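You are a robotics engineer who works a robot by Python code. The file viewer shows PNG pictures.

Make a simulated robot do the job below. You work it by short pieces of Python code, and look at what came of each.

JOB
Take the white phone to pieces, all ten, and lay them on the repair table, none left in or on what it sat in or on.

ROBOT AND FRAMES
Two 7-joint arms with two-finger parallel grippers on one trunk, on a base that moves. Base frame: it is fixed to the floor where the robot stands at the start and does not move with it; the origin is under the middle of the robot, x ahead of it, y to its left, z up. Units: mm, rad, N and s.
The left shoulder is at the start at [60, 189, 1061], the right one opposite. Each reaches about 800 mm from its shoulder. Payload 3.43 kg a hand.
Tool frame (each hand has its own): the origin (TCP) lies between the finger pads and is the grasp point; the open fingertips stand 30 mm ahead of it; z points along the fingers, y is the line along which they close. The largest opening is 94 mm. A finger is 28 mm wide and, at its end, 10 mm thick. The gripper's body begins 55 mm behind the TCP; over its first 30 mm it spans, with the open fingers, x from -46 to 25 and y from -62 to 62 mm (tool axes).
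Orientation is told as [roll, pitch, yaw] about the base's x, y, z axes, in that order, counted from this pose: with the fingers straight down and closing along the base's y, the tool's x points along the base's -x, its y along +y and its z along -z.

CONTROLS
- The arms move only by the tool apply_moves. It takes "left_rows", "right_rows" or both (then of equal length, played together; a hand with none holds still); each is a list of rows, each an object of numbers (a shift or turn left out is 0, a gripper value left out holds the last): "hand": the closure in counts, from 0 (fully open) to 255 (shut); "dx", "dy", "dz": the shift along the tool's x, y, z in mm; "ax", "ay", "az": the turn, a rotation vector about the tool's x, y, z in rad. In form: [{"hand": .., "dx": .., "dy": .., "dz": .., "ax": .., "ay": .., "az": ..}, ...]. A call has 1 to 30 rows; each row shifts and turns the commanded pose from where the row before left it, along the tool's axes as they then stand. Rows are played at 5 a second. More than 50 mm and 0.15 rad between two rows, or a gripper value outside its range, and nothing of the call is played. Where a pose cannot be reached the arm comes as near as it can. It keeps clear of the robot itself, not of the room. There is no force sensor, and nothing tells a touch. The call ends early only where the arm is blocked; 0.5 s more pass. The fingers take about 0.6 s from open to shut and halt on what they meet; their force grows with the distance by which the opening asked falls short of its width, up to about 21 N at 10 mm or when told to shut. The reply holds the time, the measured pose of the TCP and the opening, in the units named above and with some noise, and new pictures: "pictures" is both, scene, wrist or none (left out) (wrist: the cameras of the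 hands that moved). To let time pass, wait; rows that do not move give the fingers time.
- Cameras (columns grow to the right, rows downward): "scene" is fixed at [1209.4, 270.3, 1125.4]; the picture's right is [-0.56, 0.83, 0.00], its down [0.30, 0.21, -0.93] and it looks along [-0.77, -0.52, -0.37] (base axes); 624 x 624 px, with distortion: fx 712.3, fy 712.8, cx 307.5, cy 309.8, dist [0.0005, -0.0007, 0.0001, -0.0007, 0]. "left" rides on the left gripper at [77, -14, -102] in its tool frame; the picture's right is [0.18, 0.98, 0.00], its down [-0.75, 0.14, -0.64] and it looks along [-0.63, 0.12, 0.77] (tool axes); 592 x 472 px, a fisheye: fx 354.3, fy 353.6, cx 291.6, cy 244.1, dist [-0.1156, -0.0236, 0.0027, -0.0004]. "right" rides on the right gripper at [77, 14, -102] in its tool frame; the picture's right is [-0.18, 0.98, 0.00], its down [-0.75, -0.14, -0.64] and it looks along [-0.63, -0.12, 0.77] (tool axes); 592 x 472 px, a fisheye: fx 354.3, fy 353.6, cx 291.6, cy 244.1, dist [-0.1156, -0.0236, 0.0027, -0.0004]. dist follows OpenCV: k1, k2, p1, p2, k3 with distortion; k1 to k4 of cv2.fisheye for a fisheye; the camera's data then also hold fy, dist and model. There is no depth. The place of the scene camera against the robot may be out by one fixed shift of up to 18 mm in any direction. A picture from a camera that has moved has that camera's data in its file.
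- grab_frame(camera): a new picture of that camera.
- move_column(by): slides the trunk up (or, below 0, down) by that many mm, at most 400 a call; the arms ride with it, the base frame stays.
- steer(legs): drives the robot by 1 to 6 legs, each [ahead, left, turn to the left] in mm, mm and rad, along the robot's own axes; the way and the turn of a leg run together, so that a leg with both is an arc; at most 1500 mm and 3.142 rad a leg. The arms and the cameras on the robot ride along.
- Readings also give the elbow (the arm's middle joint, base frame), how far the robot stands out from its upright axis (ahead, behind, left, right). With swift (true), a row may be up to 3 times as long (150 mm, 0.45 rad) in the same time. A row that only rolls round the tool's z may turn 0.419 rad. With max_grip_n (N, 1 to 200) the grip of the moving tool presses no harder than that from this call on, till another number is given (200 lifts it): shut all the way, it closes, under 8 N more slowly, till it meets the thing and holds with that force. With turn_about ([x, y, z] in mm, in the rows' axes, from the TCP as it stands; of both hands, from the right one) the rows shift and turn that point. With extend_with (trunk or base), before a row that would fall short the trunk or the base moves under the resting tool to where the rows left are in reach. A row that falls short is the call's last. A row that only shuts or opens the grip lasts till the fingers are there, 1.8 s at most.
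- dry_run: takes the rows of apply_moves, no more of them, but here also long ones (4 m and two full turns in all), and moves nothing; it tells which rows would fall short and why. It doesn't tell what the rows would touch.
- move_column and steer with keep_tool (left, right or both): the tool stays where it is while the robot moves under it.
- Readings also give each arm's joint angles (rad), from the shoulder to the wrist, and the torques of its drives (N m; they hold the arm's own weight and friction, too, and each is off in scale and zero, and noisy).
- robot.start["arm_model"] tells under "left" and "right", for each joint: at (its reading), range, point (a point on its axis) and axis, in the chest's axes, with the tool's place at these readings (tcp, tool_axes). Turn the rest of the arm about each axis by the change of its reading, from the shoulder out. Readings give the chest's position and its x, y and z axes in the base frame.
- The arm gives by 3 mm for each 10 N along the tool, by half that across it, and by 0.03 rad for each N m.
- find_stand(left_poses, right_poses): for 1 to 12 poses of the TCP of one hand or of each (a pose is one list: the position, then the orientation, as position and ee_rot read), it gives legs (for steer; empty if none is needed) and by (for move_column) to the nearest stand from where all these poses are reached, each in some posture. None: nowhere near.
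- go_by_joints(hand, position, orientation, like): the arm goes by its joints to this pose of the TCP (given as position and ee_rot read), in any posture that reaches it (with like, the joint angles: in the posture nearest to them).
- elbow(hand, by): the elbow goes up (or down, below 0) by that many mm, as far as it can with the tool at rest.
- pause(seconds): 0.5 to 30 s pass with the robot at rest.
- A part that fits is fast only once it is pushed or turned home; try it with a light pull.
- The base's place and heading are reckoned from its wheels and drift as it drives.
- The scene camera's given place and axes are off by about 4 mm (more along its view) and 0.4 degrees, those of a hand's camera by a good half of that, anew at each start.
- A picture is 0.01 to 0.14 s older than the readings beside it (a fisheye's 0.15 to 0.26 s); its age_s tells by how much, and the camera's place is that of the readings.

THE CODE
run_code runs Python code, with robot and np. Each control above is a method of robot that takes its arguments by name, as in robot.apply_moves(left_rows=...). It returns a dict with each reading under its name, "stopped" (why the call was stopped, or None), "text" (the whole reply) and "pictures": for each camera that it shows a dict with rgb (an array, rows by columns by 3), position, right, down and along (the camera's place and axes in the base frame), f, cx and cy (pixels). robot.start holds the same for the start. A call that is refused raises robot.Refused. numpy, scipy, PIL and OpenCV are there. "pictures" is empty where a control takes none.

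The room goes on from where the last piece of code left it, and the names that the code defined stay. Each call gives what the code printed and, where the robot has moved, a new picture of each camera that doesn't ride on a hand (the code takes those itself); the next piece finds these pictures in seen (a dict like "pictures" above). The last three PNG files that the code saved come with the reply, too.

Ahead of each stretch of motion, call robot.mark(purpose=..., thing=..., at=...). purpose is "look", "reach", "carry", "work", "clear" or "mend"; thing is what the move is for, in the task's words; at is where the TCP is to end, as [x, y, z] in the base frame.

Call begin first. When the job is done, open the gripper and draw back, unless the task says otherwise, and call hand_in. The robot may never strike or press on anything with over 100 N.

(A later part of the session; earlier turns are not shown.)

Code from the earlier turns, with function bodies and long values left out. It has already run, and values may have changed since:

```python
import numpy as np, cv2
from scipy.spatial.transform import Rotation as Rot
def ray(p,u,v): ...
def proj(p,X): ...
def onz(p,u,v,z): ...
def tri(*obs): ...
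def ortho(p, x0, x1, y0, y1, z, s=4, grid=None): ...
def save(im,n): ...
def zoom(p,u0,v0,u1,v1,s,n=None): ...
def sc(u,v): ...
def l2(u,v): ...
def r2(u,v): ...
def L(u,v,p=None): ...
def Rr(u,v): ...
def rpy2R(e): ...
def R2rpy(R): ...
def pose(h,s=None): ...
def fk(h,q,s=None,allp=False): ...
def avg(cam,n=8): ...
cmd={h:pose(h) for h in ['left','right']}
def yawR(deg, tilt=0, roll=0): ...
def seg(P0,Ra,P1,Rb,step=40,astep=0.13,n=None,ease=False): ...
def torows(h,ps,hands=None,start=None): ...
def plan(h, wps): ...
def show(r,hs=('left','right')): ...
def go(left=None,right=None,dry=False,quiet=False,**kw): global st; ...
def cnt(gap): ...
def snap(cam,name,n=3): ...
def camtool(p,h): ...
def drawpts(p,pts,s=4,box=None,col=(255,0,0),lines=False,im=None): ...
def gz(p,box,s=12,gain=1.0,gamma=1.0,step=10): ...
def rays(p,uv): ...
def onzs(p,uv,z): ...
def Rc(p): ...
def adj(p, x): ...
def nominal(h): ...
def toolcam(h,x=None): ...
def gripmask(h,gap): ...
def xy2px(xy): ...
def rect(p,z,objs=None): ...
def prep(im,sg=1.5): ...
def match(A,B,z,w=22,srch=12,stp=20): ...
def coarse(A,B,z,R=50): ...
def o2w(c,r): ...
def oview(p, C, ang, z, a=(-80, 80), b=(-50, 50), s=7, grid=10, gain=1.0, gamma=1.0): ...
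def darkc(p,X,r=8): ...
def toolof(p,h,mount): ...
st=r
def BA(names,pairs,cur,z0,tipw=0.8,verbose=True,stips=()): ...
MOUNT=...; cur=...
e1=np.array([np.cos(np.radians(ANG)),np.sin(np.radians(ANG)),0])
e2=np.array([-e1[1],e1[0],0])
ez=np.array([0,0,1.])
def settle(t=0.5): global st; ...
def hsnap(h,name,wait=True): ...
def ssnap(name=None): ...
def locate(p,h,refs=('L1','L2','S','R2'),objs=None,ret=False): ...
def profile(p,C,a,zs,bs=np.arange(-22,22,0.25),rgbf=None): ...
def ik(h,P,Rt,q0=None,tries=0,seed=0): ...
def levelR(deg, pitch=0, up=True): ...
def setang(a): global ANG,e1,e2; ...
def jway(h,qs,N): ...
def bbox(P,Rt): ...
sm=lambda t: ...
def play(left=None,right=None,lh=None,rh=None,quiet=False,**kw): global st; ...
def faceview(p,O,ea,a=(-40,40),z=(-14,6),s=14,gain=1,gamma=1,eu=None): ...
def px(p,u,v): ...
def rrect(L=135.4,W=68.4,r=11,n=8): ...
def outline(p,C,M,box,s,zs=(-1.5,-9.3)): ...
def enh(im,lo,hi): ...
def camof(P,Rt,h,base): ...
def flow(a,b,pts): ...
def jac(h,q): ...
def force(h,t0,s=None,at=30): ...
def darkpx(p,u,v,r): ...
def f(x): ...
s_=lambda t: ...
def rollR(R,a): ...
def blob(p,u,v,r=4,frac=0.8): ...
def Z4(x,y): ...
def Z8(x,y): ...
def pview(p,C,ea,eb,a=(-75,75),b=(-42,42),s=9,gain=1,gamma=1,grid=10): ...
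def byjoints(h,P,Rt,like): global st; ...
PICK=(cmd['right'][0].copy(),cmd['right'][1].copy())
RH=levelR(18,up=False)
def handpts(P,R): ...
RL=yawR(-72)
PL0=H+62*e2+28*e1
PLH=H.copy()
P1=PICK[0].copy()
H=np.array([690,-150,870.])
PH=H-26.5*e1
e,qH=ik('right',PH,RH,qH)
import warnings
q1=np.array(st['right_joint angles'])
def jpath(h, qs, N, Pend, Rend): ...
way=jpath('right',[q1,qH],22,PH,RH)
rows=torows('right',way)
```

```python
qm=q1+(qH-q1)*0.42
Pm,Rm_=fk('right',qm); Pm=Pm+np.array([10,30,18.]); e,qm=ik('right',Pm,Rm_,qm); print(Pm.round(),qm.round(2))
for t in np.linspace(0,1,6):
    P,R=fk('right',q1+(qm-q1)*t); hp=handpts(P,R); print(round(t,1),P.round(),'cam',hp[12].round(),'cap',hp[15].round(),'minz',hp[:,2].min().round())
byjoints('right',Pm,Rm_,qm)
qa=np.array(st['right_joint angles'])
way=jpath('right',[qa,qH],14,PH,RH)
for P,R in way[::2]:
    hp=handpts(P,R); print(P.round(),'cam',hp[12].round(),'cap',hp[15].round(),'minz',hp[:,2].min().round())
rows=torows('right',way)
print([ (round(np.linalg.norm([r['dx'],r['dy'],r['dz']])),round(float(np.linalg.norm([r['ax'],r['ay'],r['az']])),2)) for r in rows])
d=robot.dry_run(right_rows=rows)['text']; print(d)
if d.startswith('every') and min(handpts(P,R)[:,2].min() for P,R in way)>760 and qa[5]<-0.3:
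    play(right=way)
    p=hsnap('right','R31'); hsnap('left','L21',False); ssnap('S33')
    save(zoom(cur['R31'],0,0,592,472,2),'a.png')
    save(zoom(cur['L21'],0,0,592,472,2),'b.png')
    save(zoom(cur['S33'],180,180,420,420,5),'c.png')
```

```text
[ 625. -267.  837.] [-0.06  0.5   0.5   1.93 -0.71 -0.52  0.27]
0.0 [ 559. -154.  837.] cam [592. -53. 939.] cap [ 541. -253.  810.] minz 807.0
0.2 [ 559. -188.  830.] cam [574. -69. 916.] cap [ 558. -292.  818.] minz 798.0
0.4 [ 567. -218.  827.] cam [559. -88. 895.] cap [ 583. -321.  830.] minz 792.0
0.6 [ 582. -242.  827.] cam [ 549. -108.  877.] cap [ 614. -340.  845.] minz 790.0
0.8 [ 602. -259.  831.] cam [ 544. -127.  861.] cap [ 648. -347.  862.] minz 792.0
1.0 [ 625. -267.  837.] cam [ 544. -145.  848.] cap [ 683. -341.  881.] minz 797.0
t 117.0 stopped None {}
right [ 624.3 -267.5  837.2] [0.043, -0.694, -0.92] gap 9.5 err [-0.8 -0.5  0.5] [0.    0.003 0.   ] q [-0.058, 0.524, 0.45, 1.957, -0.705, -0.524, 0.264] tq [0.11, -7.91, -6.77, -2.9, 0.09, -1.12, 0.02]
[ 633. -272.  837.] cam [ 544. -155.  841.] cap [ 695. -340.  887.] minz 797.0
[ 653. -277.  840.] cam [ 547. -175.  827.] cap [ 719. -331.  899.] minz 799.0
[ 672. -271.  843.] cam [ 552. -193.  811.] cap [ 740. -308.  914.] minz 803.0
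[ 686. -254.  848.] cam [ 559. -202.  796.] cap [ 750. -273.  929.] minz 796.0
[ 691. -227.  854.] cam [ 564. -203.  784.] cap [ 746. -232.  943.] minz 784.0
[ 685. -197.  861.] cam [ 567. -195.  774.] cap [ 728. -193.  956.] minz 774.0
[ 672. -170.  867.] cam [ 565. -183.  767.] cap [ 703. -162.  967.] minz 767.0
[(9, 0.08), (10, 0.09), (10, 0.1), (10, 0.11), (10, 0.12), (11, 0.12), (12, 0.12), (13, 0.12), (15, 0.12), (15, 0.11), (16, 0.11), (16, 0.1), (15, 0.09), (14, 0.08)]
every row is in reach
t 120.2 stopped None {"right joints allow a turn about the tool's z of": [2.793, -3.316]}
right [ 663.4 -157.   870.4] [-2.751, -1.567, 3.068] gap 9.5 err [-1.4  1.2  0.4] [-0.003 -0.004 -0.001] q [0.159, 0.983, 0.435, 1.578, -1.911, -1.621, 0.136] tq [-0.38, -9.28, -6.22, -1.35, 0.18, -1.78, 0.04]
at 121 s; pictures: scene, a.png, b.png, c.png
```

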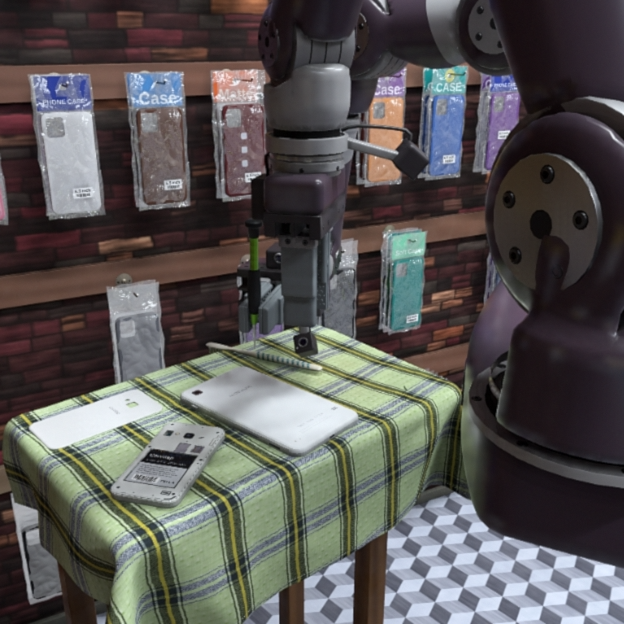

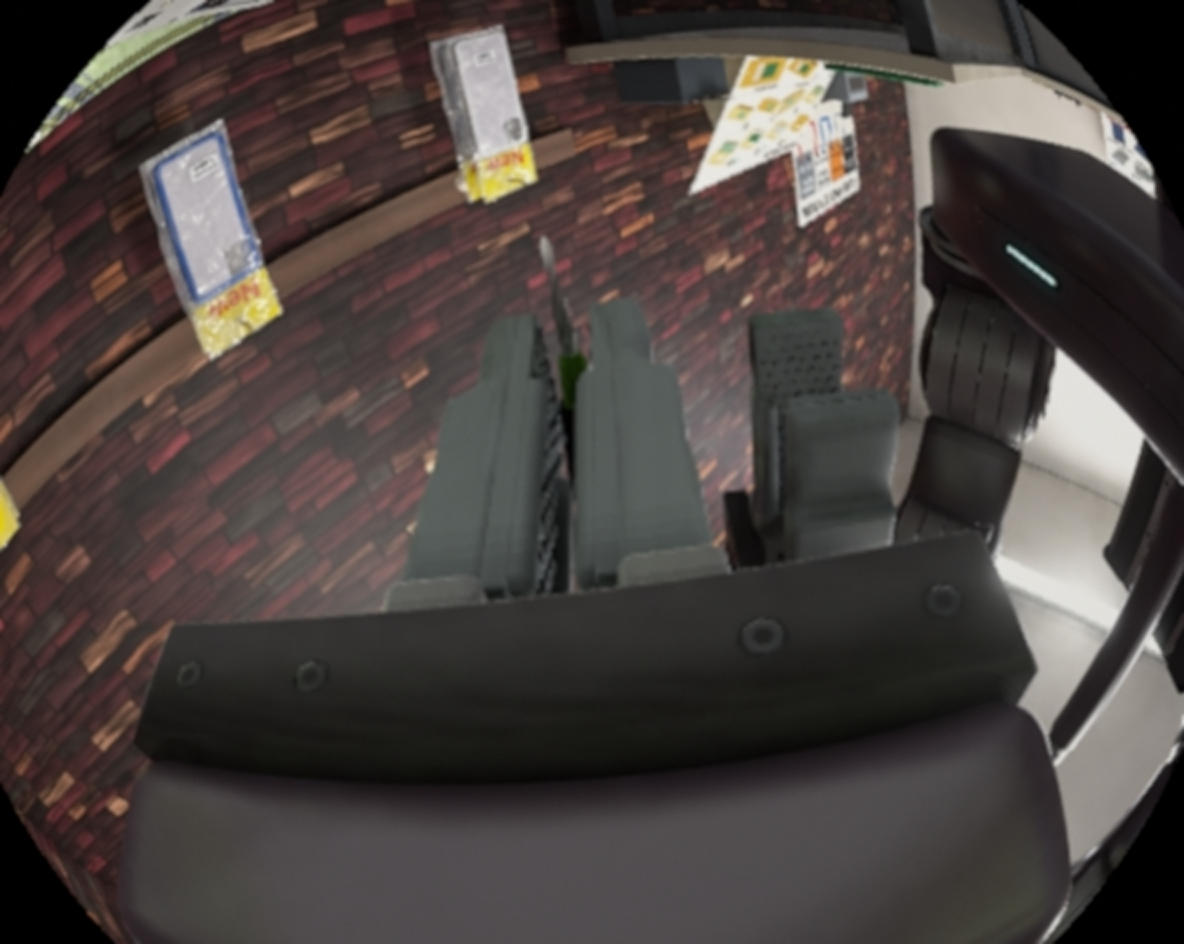

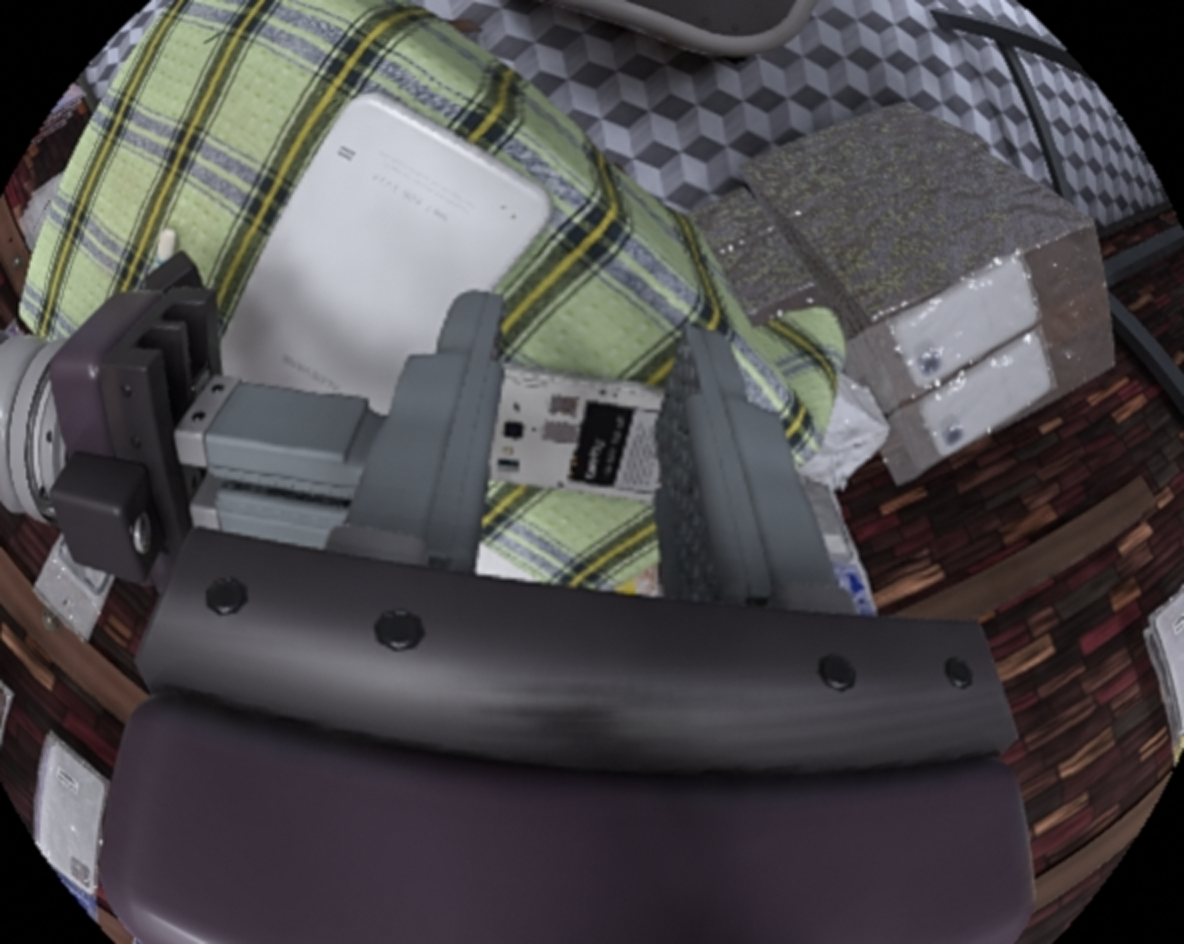

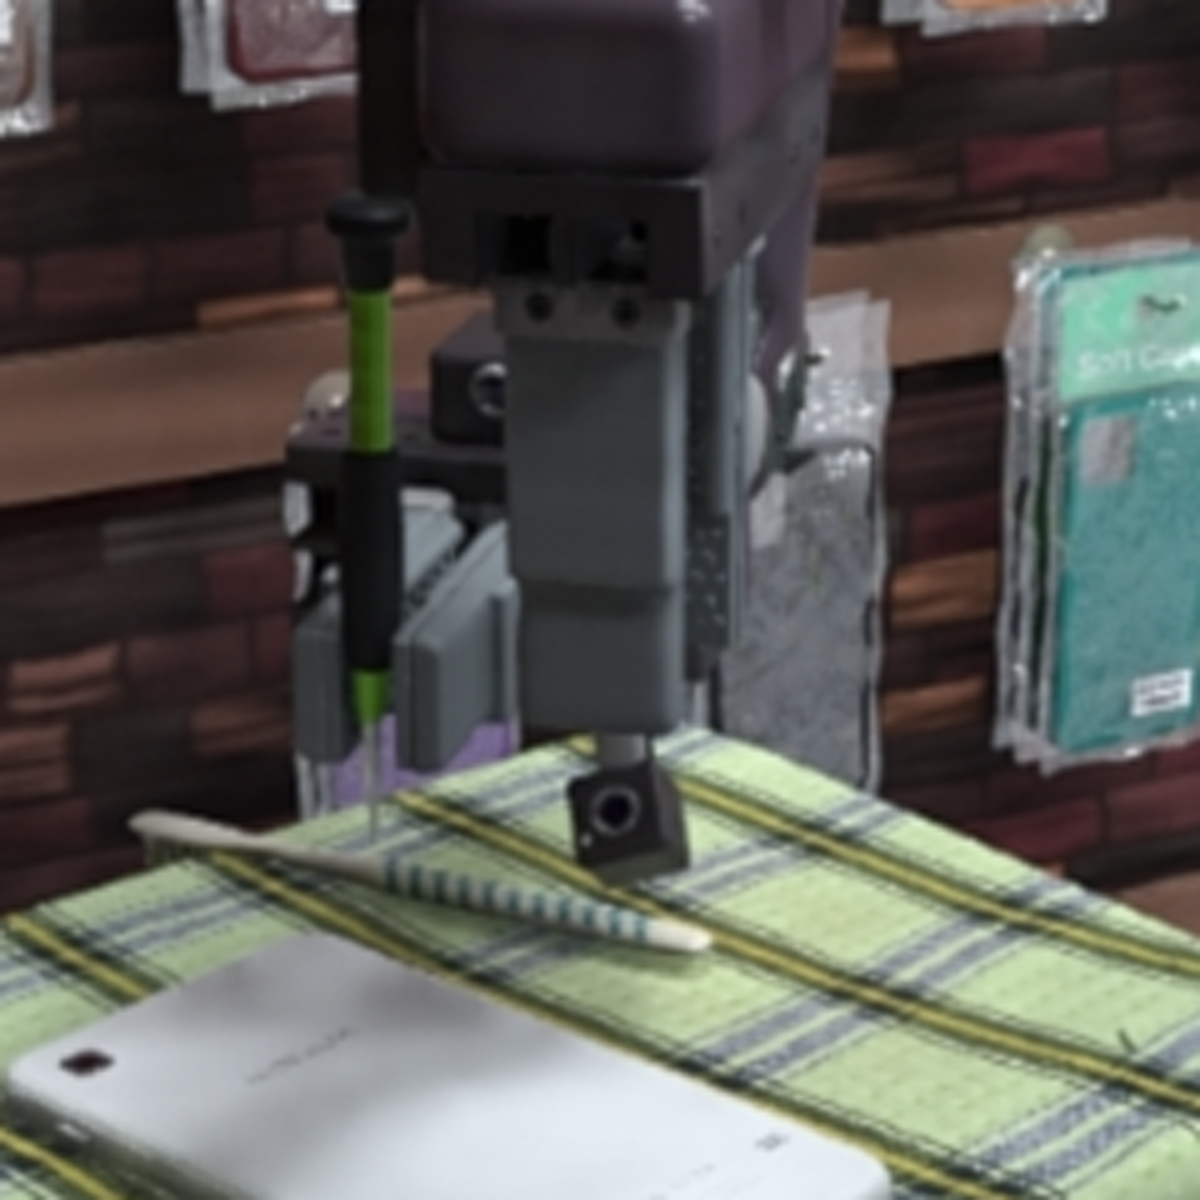

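```python
cur['L21']=locate(cur['L21'],'left')
S=cur['S33']
save(gz(S,(235,210,285,290),14,1.6,0.8,5),'a.png')
save(gz(S,(235,285,285,365),14,1.6,0.8,5),'b.png')
save(gz(cur['R31'],(255,105,315,215),10,1.8,0.8,5),'c.png')
print(st['right_position'],cur['R31']['position'],toolof(cur['R31'],'right',MOUNT['right']))
```

```text
located 396 res 0.06 corr [ 0.7  0.4 -0.7] TCP [698.89 -82.29 921.52] -cmd [1.42 0.09 0.52] [ 0.0021 -0.002   0.0037]
[663.7, -157.2, 870.4] [ 564.13166342 -174.89184513  796.48124018] (array([ 663.79101635, -158.06322419,  869.93984953]), array([[ 0.00273485, -0.31068021,  0.95051056],
       [-0.00199943,  0.95051052,  0.31068595],
       [-0.99999426, -0.00275016,  0.00197833]]))
at 121 s; pictures: a.png, b.png, c.png
```

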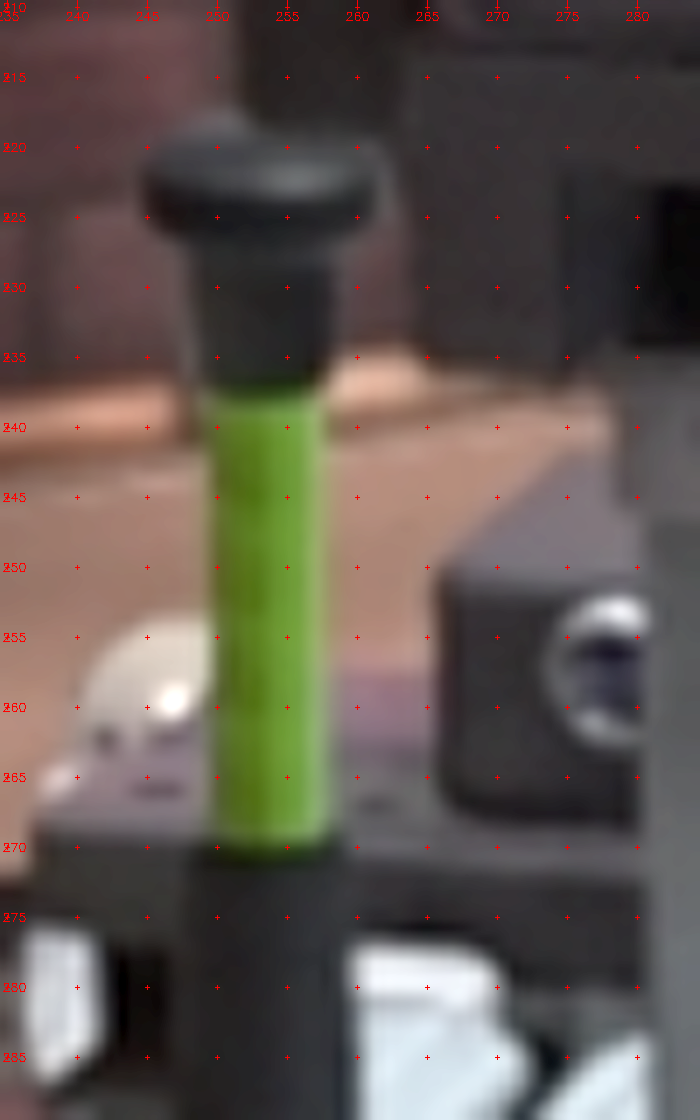

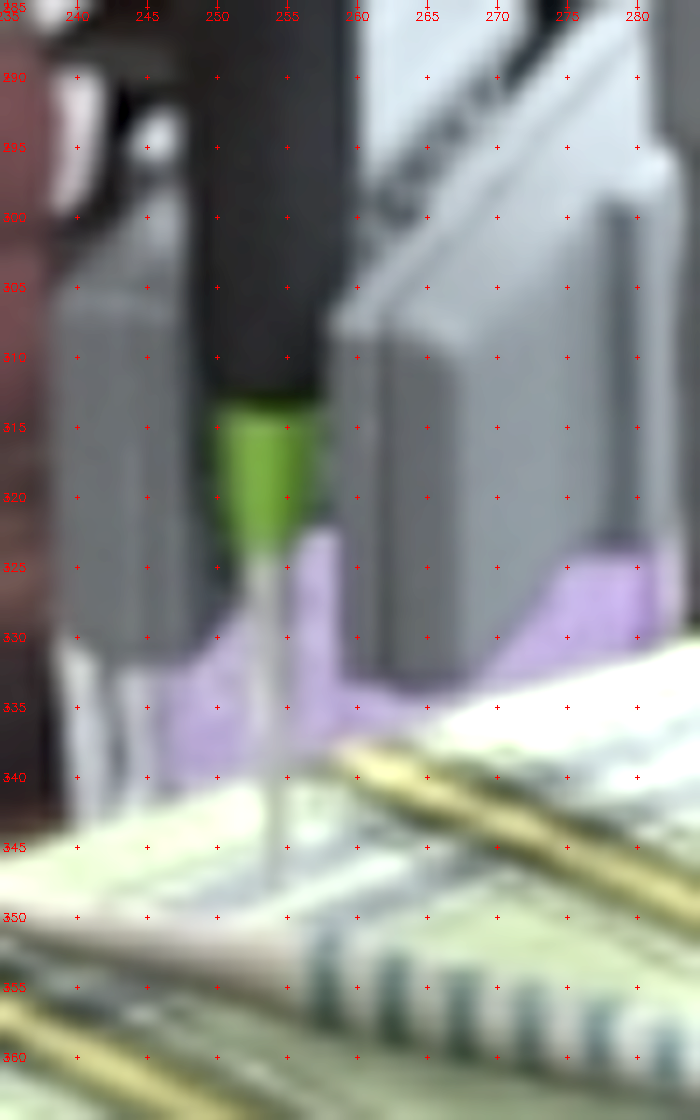

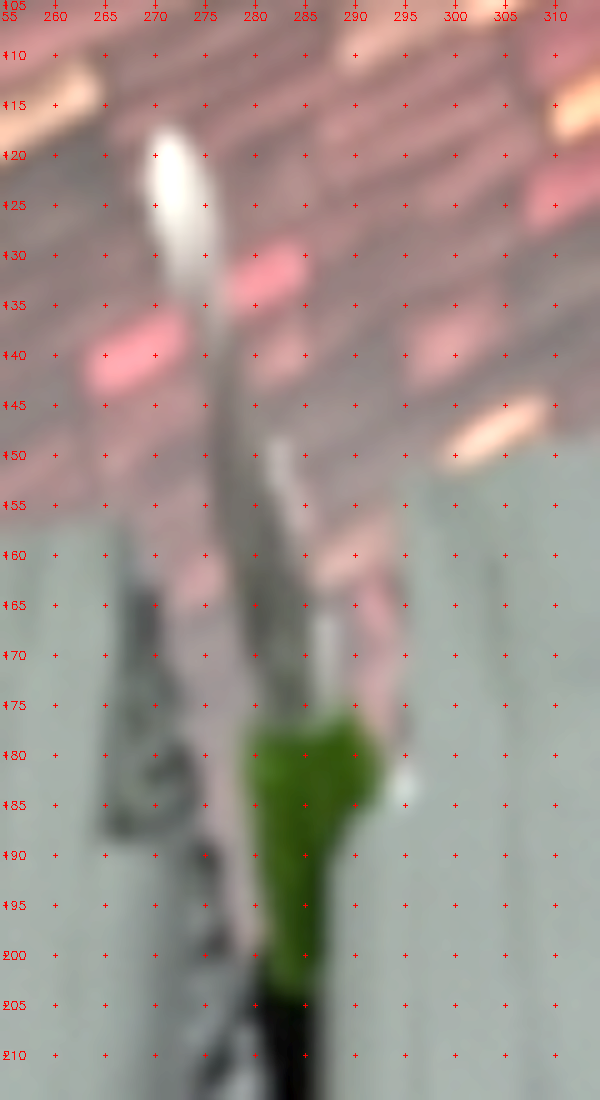

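```python
def onplane(p,u,v,n,X0):
    d=ray(p,u,v); t=((X0-p['position'])@n)/(d@n); return p['position']+t*d
Mh=np.array([e1,e2,ez])
for nm,(u,v) in dict(top=(253.3,220.3),cap=(253.3,222.5),g0=(253.7,237.3),g1=(253.9,270.2),n0=(253.6,313.3),n1=(253.4,324),tip=(254,348.5)).items():
    X=onplane(S,u,v,e1,H); print(nm,(Mh@(X-H)).round(1),X[2].round(1))
for a,b in (((254,348.5),(271,118)),((253.4,324),(284.5,177))):
    X,r=tri((S,*a),(cur['R31'],*b)); print((Mh@(X-H)).round(1),r)
tc=toolcam('right',MOUNT['right'])
for nm,(u,v) in dict(tip=(271,118),n1=(284.5,177)).items():
    print(nm,[onplane(tc,u,v,np.array([0,0,1.]),np.array([0,0,z])).round(1) for z in(24,26.5,29)])
# left hand's palm underside in the scene picture
Pl,Rl=toolof(cur['L21'],'left',MOUNT['left'])
im=drawpts(S,np.array([[x,y,-55] for x,y in((-46,62),(25,62),(25,-62),(-46,-62),(-46,62))])@Rl.T+Pl,6,(230,190,380,360),lines=True)
im=drawpts(S,np.array([[x,y,z] for x in(-14,14) for y in(18.2,28.2) for z in(30,10,-40)])@Rl.T+Pl,6,(230,190,380,360),im=im,col=(0,255,255))
save(np.clip(im*1.5,0,255).astype(np.uint8),'a.png')
```

```text
top [-0.   3.4 98.2] 968.2
cap [ 0.   3.3 96.1] 966.1
g0 [-0.   3.3 81.8] 951.8
g1 [-0.   2.6 49.3] 919.3
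n0 [-0.   1.   4.9] 874.9
n1 [-0.   0.5 -6.4] 863.6
tip [ -0.    0.4 -32.9] 837.1
[ -0.2   0.2 -32.1] [0.8 0.8]
[-2.1  0.1 -6.4] [0.9 0.9]
tip [array([32.2, -0.1, 24. ]), array([31.4, -0.4, 26.5]), array([30.6, -0.7, 29. ])]
n1 [array([ 6.1, -0. , 24. ]), array([ 4.7, -0.3, 26.5]), array([ 3.4, -0.6, 29. ])]
at 121 s; pictures: a.png
```

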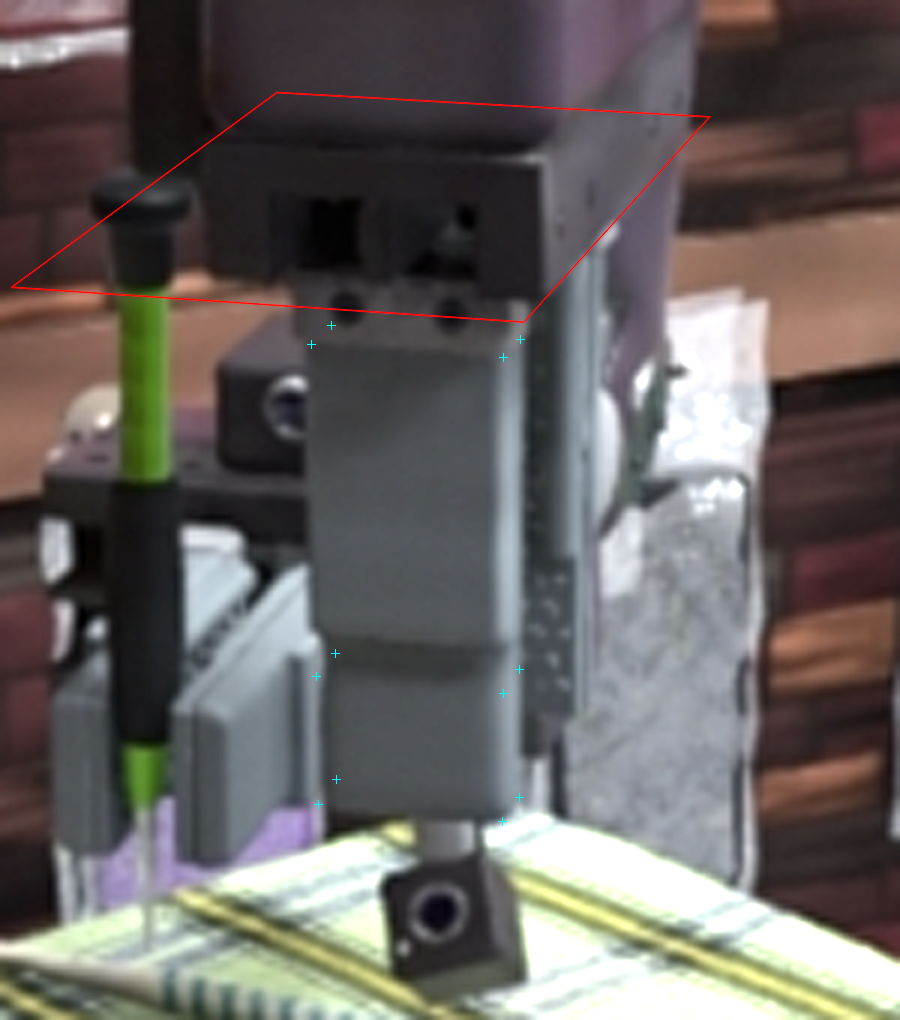

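```python
PT=H-1.5*e1+1.6*e2-np.array([1.,0,0]); PT[2]=918.
def bez(ps,N):
    from scipy.special import comb
    ps=np.array(ps); n=len(ps)-1; out=[]
    for i in range(1,N+1):
        t=i/N; t=0.4*t+0.6*(3*t*t-2*t**3); out.append(sum(comb(n,k)*t**k*(1-t)**(n-k)*ps[k] for k in range(n+1)))
    return out
pts=bez([cmd['left'][0],PT+52*e2+[0,0,3],PT+35*e2+[0,0,2],PT],8)
for p in pts: print((Mh@(p-H)).round(1))
robot.mark(purpose='reach',thing='screwdriver',at=[float(x) for x in PT])
play(left=[(p,RL) for p in pts],lh=[cnt(g) for g in(36,36,36,36,34,32,30,28)])
p=hsnap('left','L22'); hsnap('right','R32',False); ssnap('S34'); cur['L22']=locate(p,'left')
save(zoom(cur['R32'],200,90,400,330,5),'a.png')
save(zoom(cur['L22'],190,110,390,330,5),'b.png')
save(gz(cur['S34'],(210,190,310,360),7,1.5,0.9),'c.png')
```

```text
[21.6 60.  51. ]
[13.5 56.2 50.9]
[ 6.3 50.3 50.7]
[ 1.4 42.  50.2]
[-1.3 31.7 49.7]
[-2.2 20.3 49. ]
[-2.4  9.6 48.4]
[-2.5  1.9 48. ]
t 122.7 stopped None {"left joints allow a turn about the tool's z of": [3.665, -2.269]}
left [ 686.5 -149.7  919.2] [0.0, 0.002, -1.254] gap 27.6 err [-0.6 -0.8  1.2] [ 0.     0.002 -0.003] q [-0.581, 0.574, -0.12, 2.021, 0.003, 0.667, 0.763] tq [-0.09, -11.2, -7.93, -3.2, -0.04, -0.03, 0.12]
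located 190 res 0.06 corr [-0.7 -0.6 -1.6] TCP [ 686.76 -148.12  918.87] -cmd [-0.32  0.82  0.87] [0.0006 0.0009 0.0036]
at 123 s; pictures: scene, a.png, b.png, c.png
```

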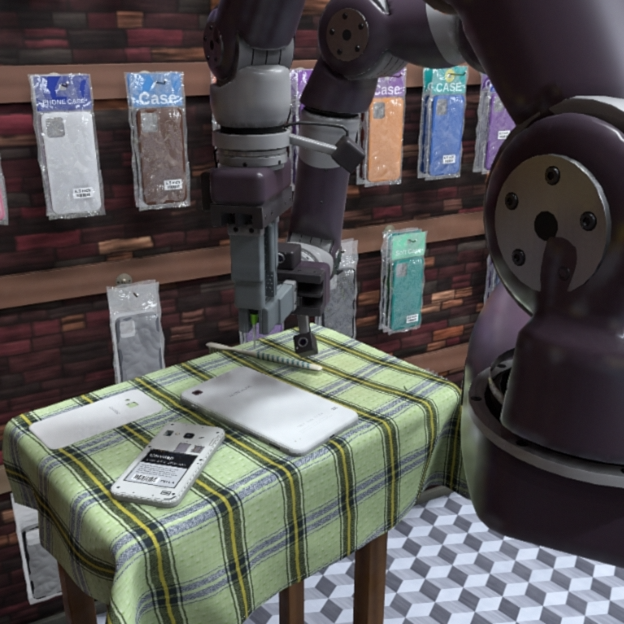

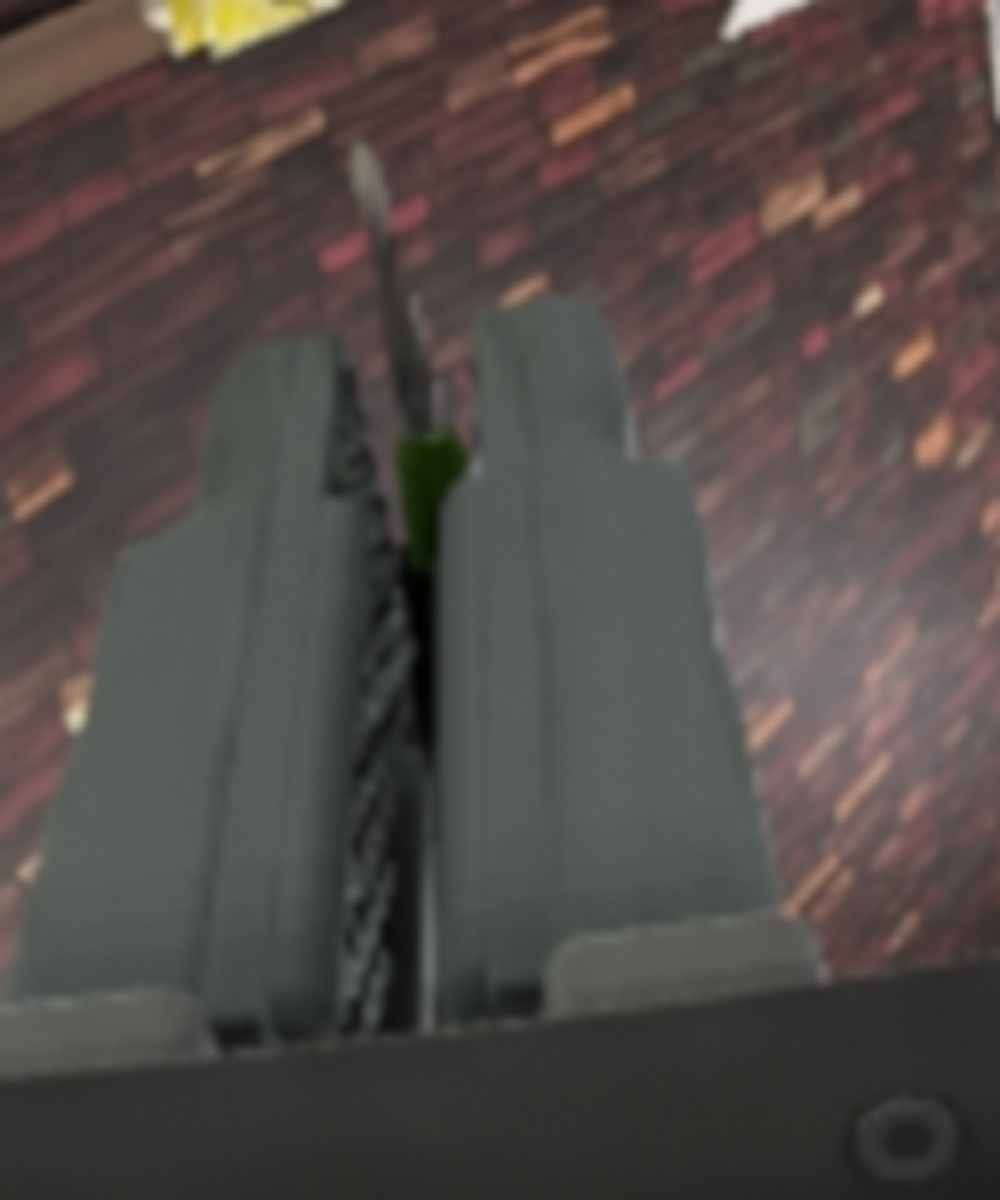

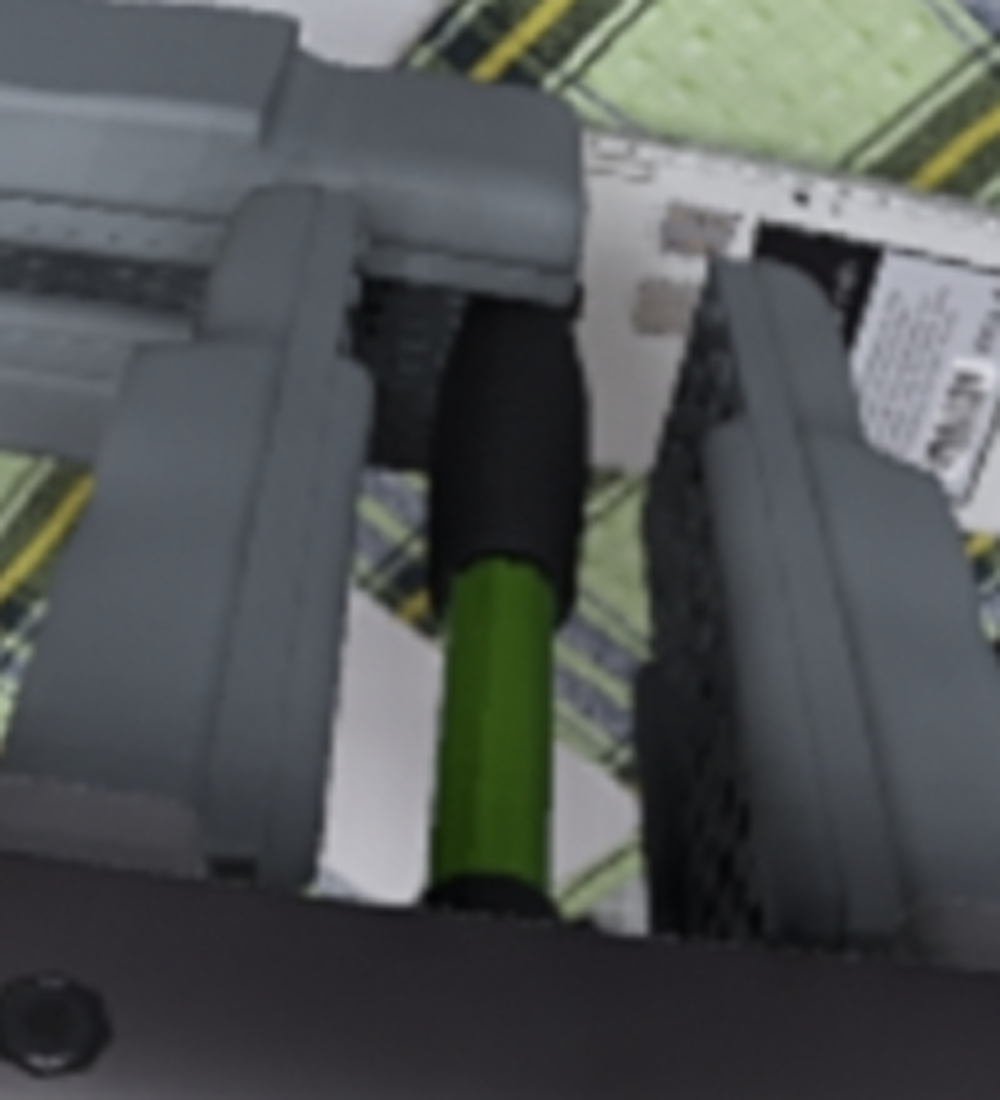

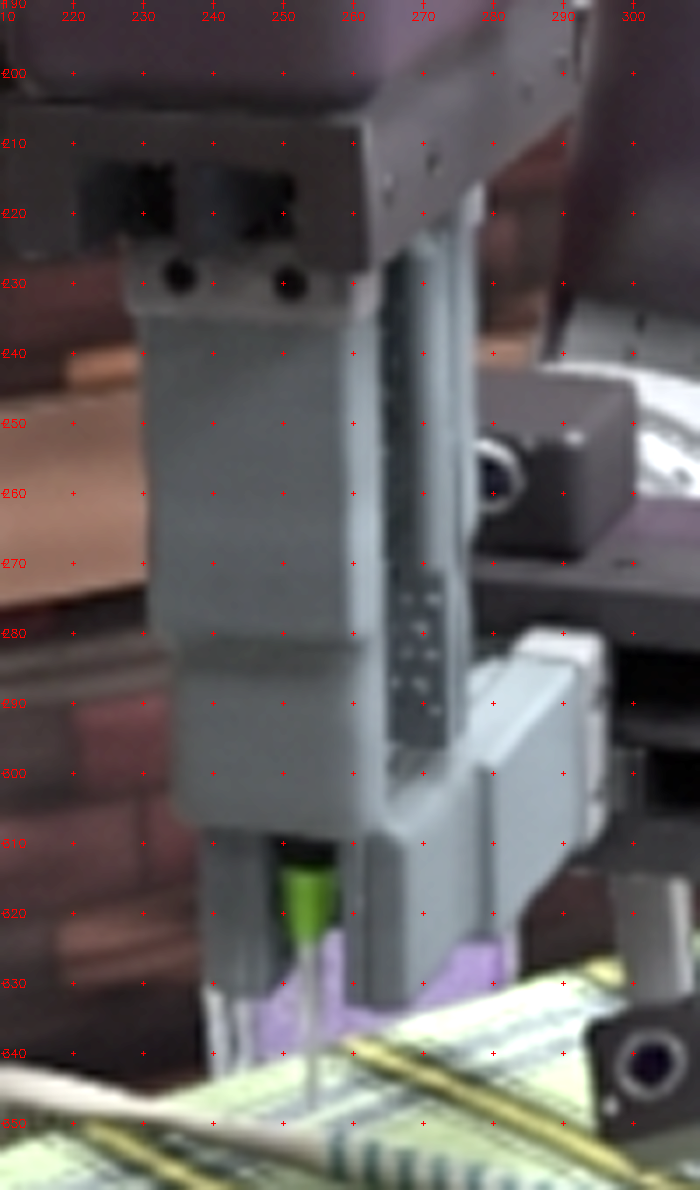

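```python
def edges_row(p,v,u0,u1,f):
    g=f(p['rgb'][v-1:v+2,u0:u1].astype(float)).mean(0); m=(g.max()+np.median(np.r_[g[:3],g[-3:]]))/2
    k=np.where(g>m)[0]; a,b=k[0],k[-1]
    return u0+a-(g[a]-m)/(g[a]-g[a-1]), u0+b+(g[b]-m)/(g[b]-g[b+1])
green=lambda im:(im[...,1]-im[...,2])/(im.sum(-1)+20)
L=cur['L22']
El=np.array([(v,*edges_row(L,v,271,306,green)) for v in range(242,282,4)]); print(El.round(1))
Es=np.array([(v,*edges_row(S,v,244,264,green)) for v in list(range(241,268,3))+[316,319,322]]); print(Es.round(1))
def planefit(p,uv):
    D=np.array([ray(p,u,v) for u,v in uv]); n=np.linalg.svd(D)[2][-1]; return n
uvl=[((a+b)/2,v) for v,a,b in El]+[(190+508.5/5-.4,110+450/5-.4),(190+520/5-.4,110+330/5-.4)]
uvs=[((a+b)/2,v) for v,a,b in Es]+[(253.3,222.5),(254,345)]
n1=planefit(L,uvl); n2=planefit(S,uvs)
Pl,Rl=toolof(L,'left',MOUNT['left'])
for z in(968,950,910,875,837):
    X=np.linalg.solve(np.array([n1,n2,ez]),[n1@L['position'],n2@S['position'],z]); print(z,(Mh@(X-H)).round(1),'left tool',(Rl.T@(X-Pl)).round(2))
# how the scene camera sees the left hand's own near finger: check of the scene calibration at this place
g=st['left_finger_gap']/2
im=drawpts(cur['S34'],np.array([[x,y,z] for x in(-14,14) for y in(g,g+10,-g) for z in(30,10)])@Rl.T+Pl,10,(215,215,295,325),col=(0,255,255))
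save(np.clip(im*1.5,0,255).astype(np.uint8),'a.png')
```

```text
[[242.  279.5 299.3]
 [246.  279.3 299.1]
 [250.  279.1 299.3]
 [254.  278.8 299.3]
 [258.  278.3 299. ]
 [262.  277.8 298.9]
 [266.  277.7 298.8]
 [270.  277.4 298.6]
 [274.  277.2 298.2]
 [278.  276.5 298.1]]
[[241.  249.8 256.6]
 [244.  250.1 256.6]
 [247.  250.  256.7]
 [250.  250.1 256.7]
 [253.  250.2 256.7]
 [256.  250.4 256.7]
 [259.  250.3 256.7]
 [262.  250.2 256.9]
 [265.  250.3 256.9]
 [316.  249.6 257.2]
 [319.  250.  256.8]
 [322.  250.2 256. ]]
968 [-4.2  2.  98. ] left tool [ -0.75  -1.77 -49.13]
950 [-3.6  1.7 80. ] left tool [ -1.05  -1.17 -31.13]
910 [-2.4  1.1 40. ] left tool [-1.71  0.15  8.87]
875 [-1.2  0.5  5. ] left tool [-2.29  1.31 43.86]
837 [  0.   -0.1 -33. ] left tool [-2.92  2.56 81.86]
at 123 s; pictures: a.png
```

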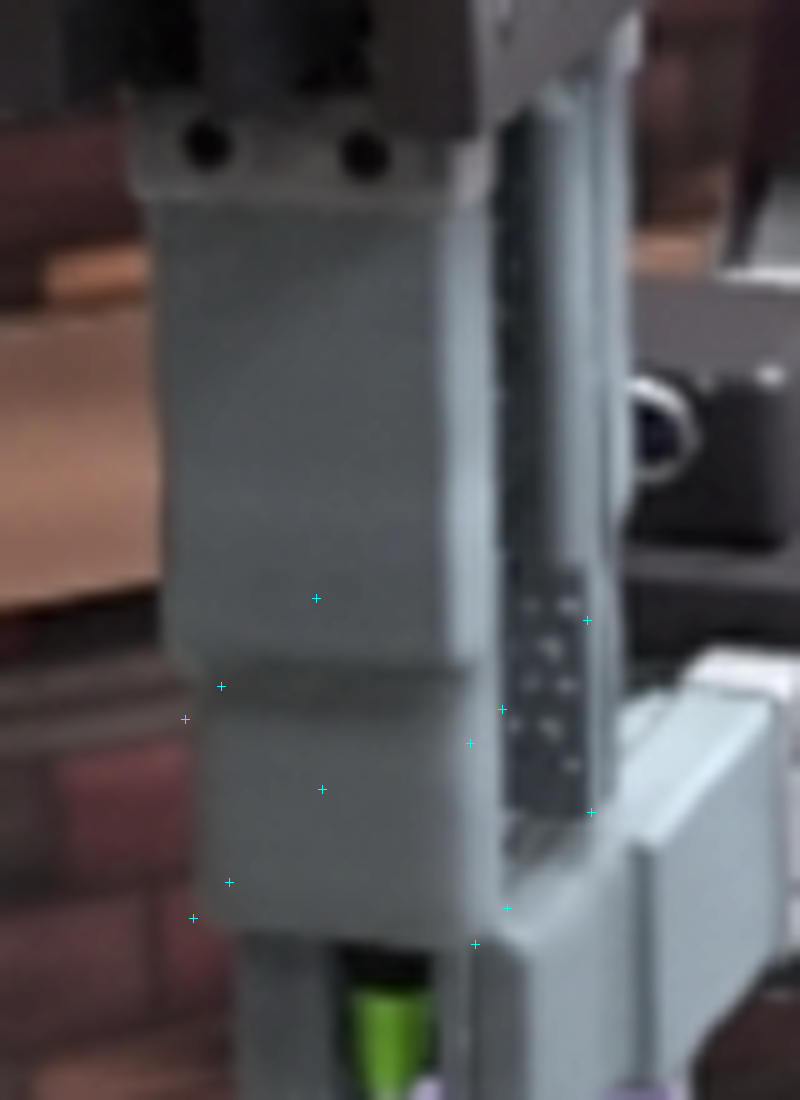

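```python
Pc,Rc_=cmd['left']
d=np.array([-0.0166,0.030,1]); d/=np.linalg.norm(d)
rv=np.cross([0,0,1],d)
Rn=Rc_@Rot.from_rotvec(rv).as_matrix(); Pn=Pc+Rc_@np.array([-1.35,-0.05,3.2])
go(left=[dict(P=Pn,R=Rn,n=2,hand=cnt(21))])
p=hsnap('left','L23'); hsnap('right','R33',False); ssnap('S35'); cur['L23']=L=locate(p,'left')
El=np.array([(v,*edges_row(L,v,273,306,green)) for v in range(242,274,4)]); print(El.round(1))
Pl,Rl=toolof(L,'left',MOUNT['left'])
n1b=planefit(L,[((a+b)/2,v) for v,a,b in El])
for z in(968,950,910,875,837):
    X=np.linalg.solve(np.array([n1,n2,ez]),[n1@cur['L22']['position'],n2@S['position'],z]); print(z,'left tool',(Rl.T@(X-Pl)).round(2),'off new plane',(n1b@(X-L['position'])).round(2))
g=st['left_finger_gap']/2
im=drawpts(cur['S35'],np.array([[x,y,z] for x in(-14,14) for y in(g,g+10,-g) for z in(30,10)])@Rl.T+Pl,10,(215,215,295,355),col=(0,255,255))
save(np.clip(im*1.5,0,255).astype(np.uint8),'a.png')
save(zoom(cur['L23'],190,110,390,330,5),'b.png')
```

```text
t 124.1 stopped None {"left joints allow a turn about the tool's z of": [3.84, -2.094]}
left [ 687.2 -148.1  914.1] [0.031, -0.014, -1.253] gap 20.9 err [-0.2  2.1 -0.7] [-0.001  0.003 -0.004] q [-0.597, 0.586, -0.119, 2.007, -0.051, 0.677, 0.822] tq [0.42, -12.18, -7.76, -3.39, 0.08, -0.03, 0.05]
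located 177 res 0.05 corr [ 0.4  1.8 -1.3] TCP [ 687.2  -149.2   915.77] -cmd [-0.25  1.04  0.97] [ 0.0043 -0.0011  0.0038]
[[242.  280.8 300.4]
 [246.  280.6 300.6]
 [250.  280.4 300.9]
 [254.  280.5 301.1]
 [258.  280.4 300.9]
 [262.  279.7 300.7]
 [266.  279.6 300.7]
 [270.  279.5 300.9]]
968 left tool [ -0.29  -0.13 -52.26] off new plane -0.5
950 left tool [ -0.35  -0.13 -34.25] off new plane -0.31
910 left tool [-0.46 -0.13  5.78] off new plane 0.12
875 left tool [-0.56 -0.13 40.8 ] off new plane 0.49
837 left tool [-0.67 -0.13 78.83] off new plane 0.89
at 125 s; pictures: scene, a.png, b.png
```

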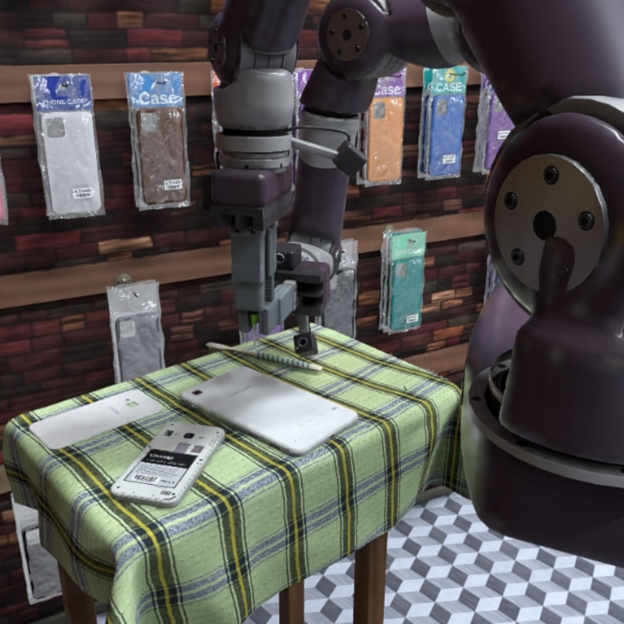

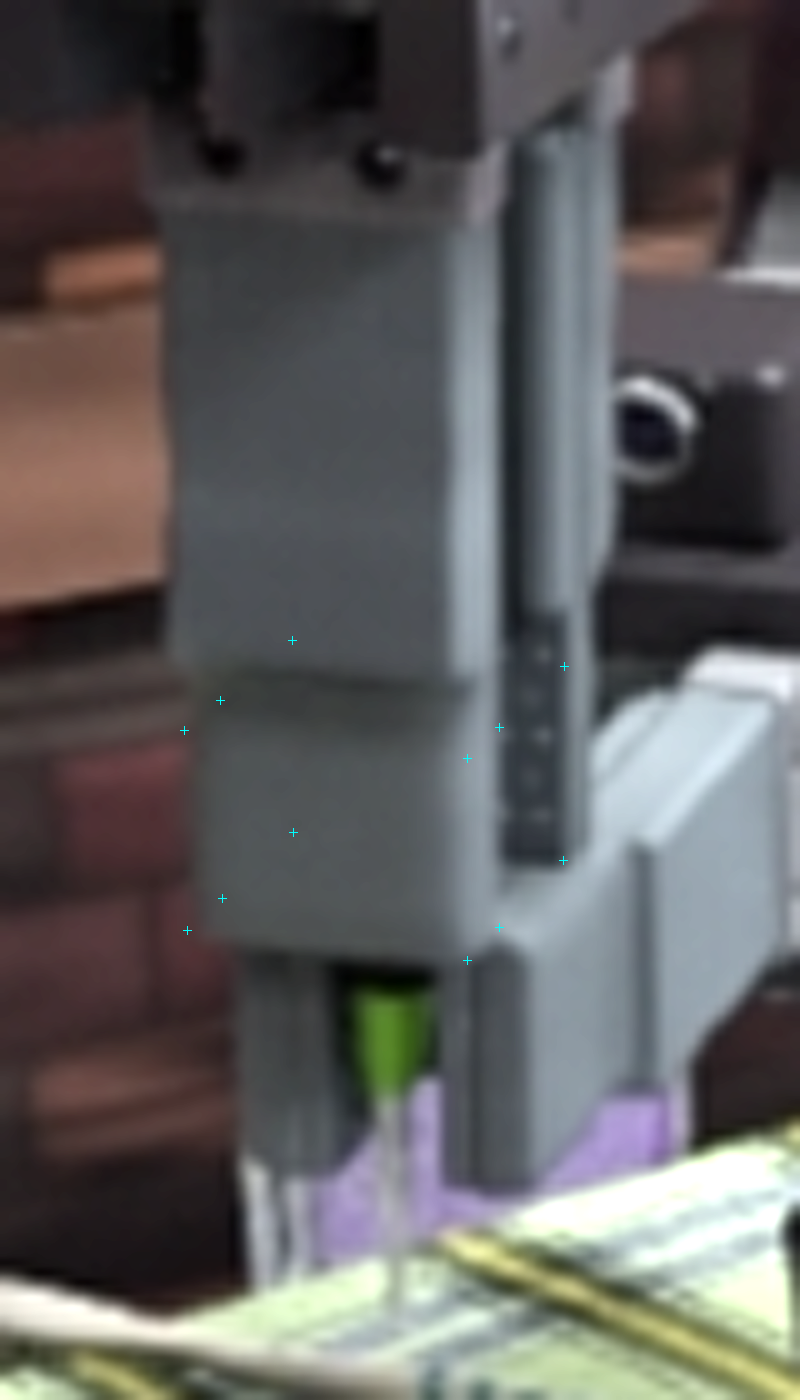

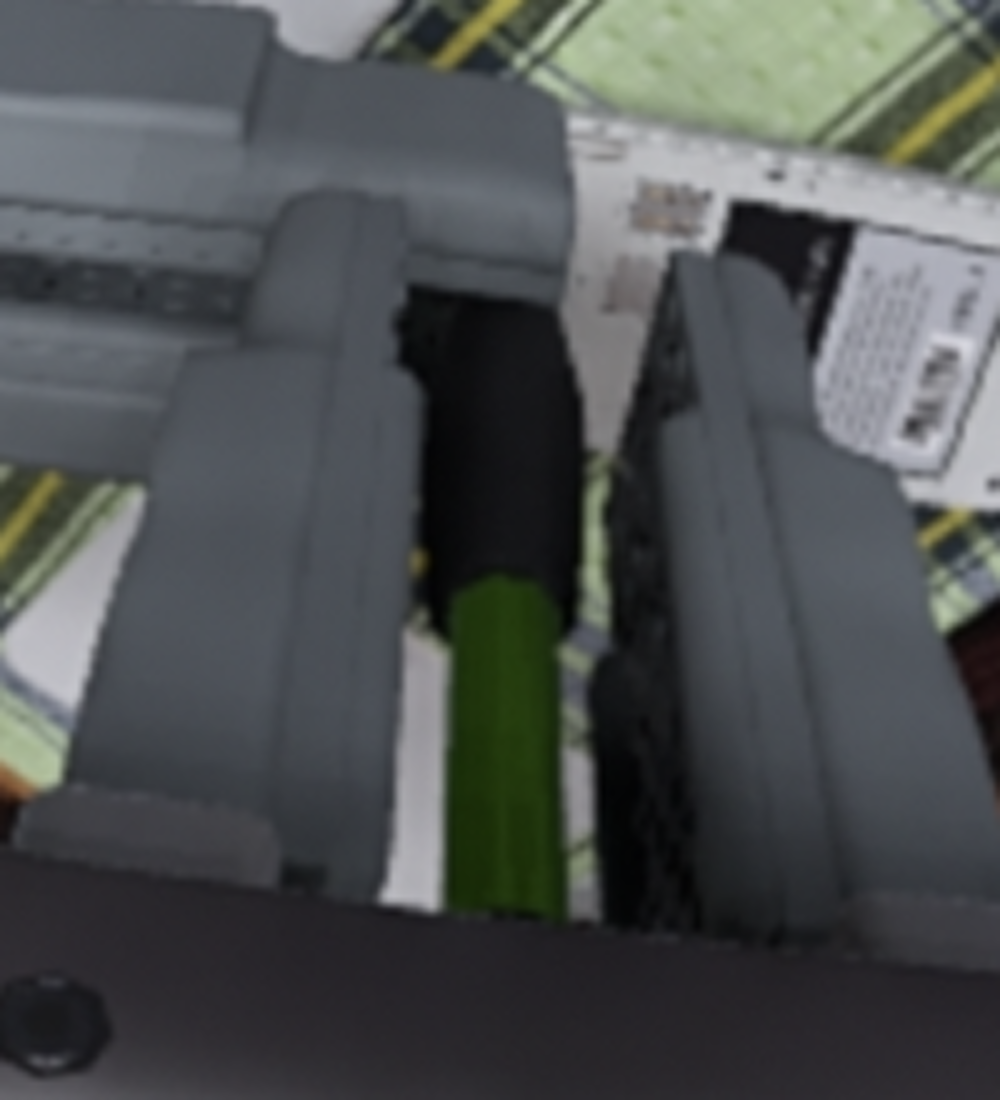

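```python
HAND_L=(cmd['left'][0].copy(),cmd['left'][1].copy()); HAND_R=(cmd['right'][0].copy(),cmd['right'][1].copy()); QHAND_R=np.array(st['right_joint angles']); QHAND_L=np.array(st['left_joint angles'])
go(left=[dict(hand=255,n=1)],max_grip_n=200)
print(st['right_finger_gap'])
p=hsnap('left','L24'); hsnap('right','R34',False); ssnap('S36'); show(st)
save(zoom(cur['L24'],190,110,390,330,5),'b.png')
save(zoom(cur['R34'],200,90,400,330,5),'a.png')
```

```text
t 125.2 stopped None {"left joints allow a turn about the tool's z of": [3.84, -2.094]}
left [ 686.9 -147.9  914.4] [0.031, -0.011, -1.253] gap 11.5 err [-0.5  2.3 -0.4] [-0.001  0.006 -0.004] q [-0.599, 0.586, -0.119, 2.007, -0.051, 0.677, 0.822] tq [0.22, -12.17, -7.61, -2.94, 0.15, -0.05, 0.03]
9.5
t 125.7 stopped None {}
left [ 686.9 -147.9  914.4] [0.031, -0.011, -1.253] gap 11.5 err [-0.5  2.3 -0.4] [-0.001  0.006 -0.004] q [-0.597, 0.586, -0.119, 2.009, -0.051, 0.677, 0.822] tq [0.1, -11.66, -7.74, -3.14, 0.07, 0.14, 0.1]
right [ 663.6 -157.2  870.4] [-2.747, -1.566, 3.065] gap 9.5 err [-1.2  1.   0.4] [-0.004 -0.004 -0.002] q [0.159, 0.983, 0.436, 1.578, -1.909, -1.623, 0.134] tq [0.04, -9.29, -6.09, -1.45, 0.37, -1.69, 0.05]
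at 126 s; pictures: scene, b.png, a.png
```

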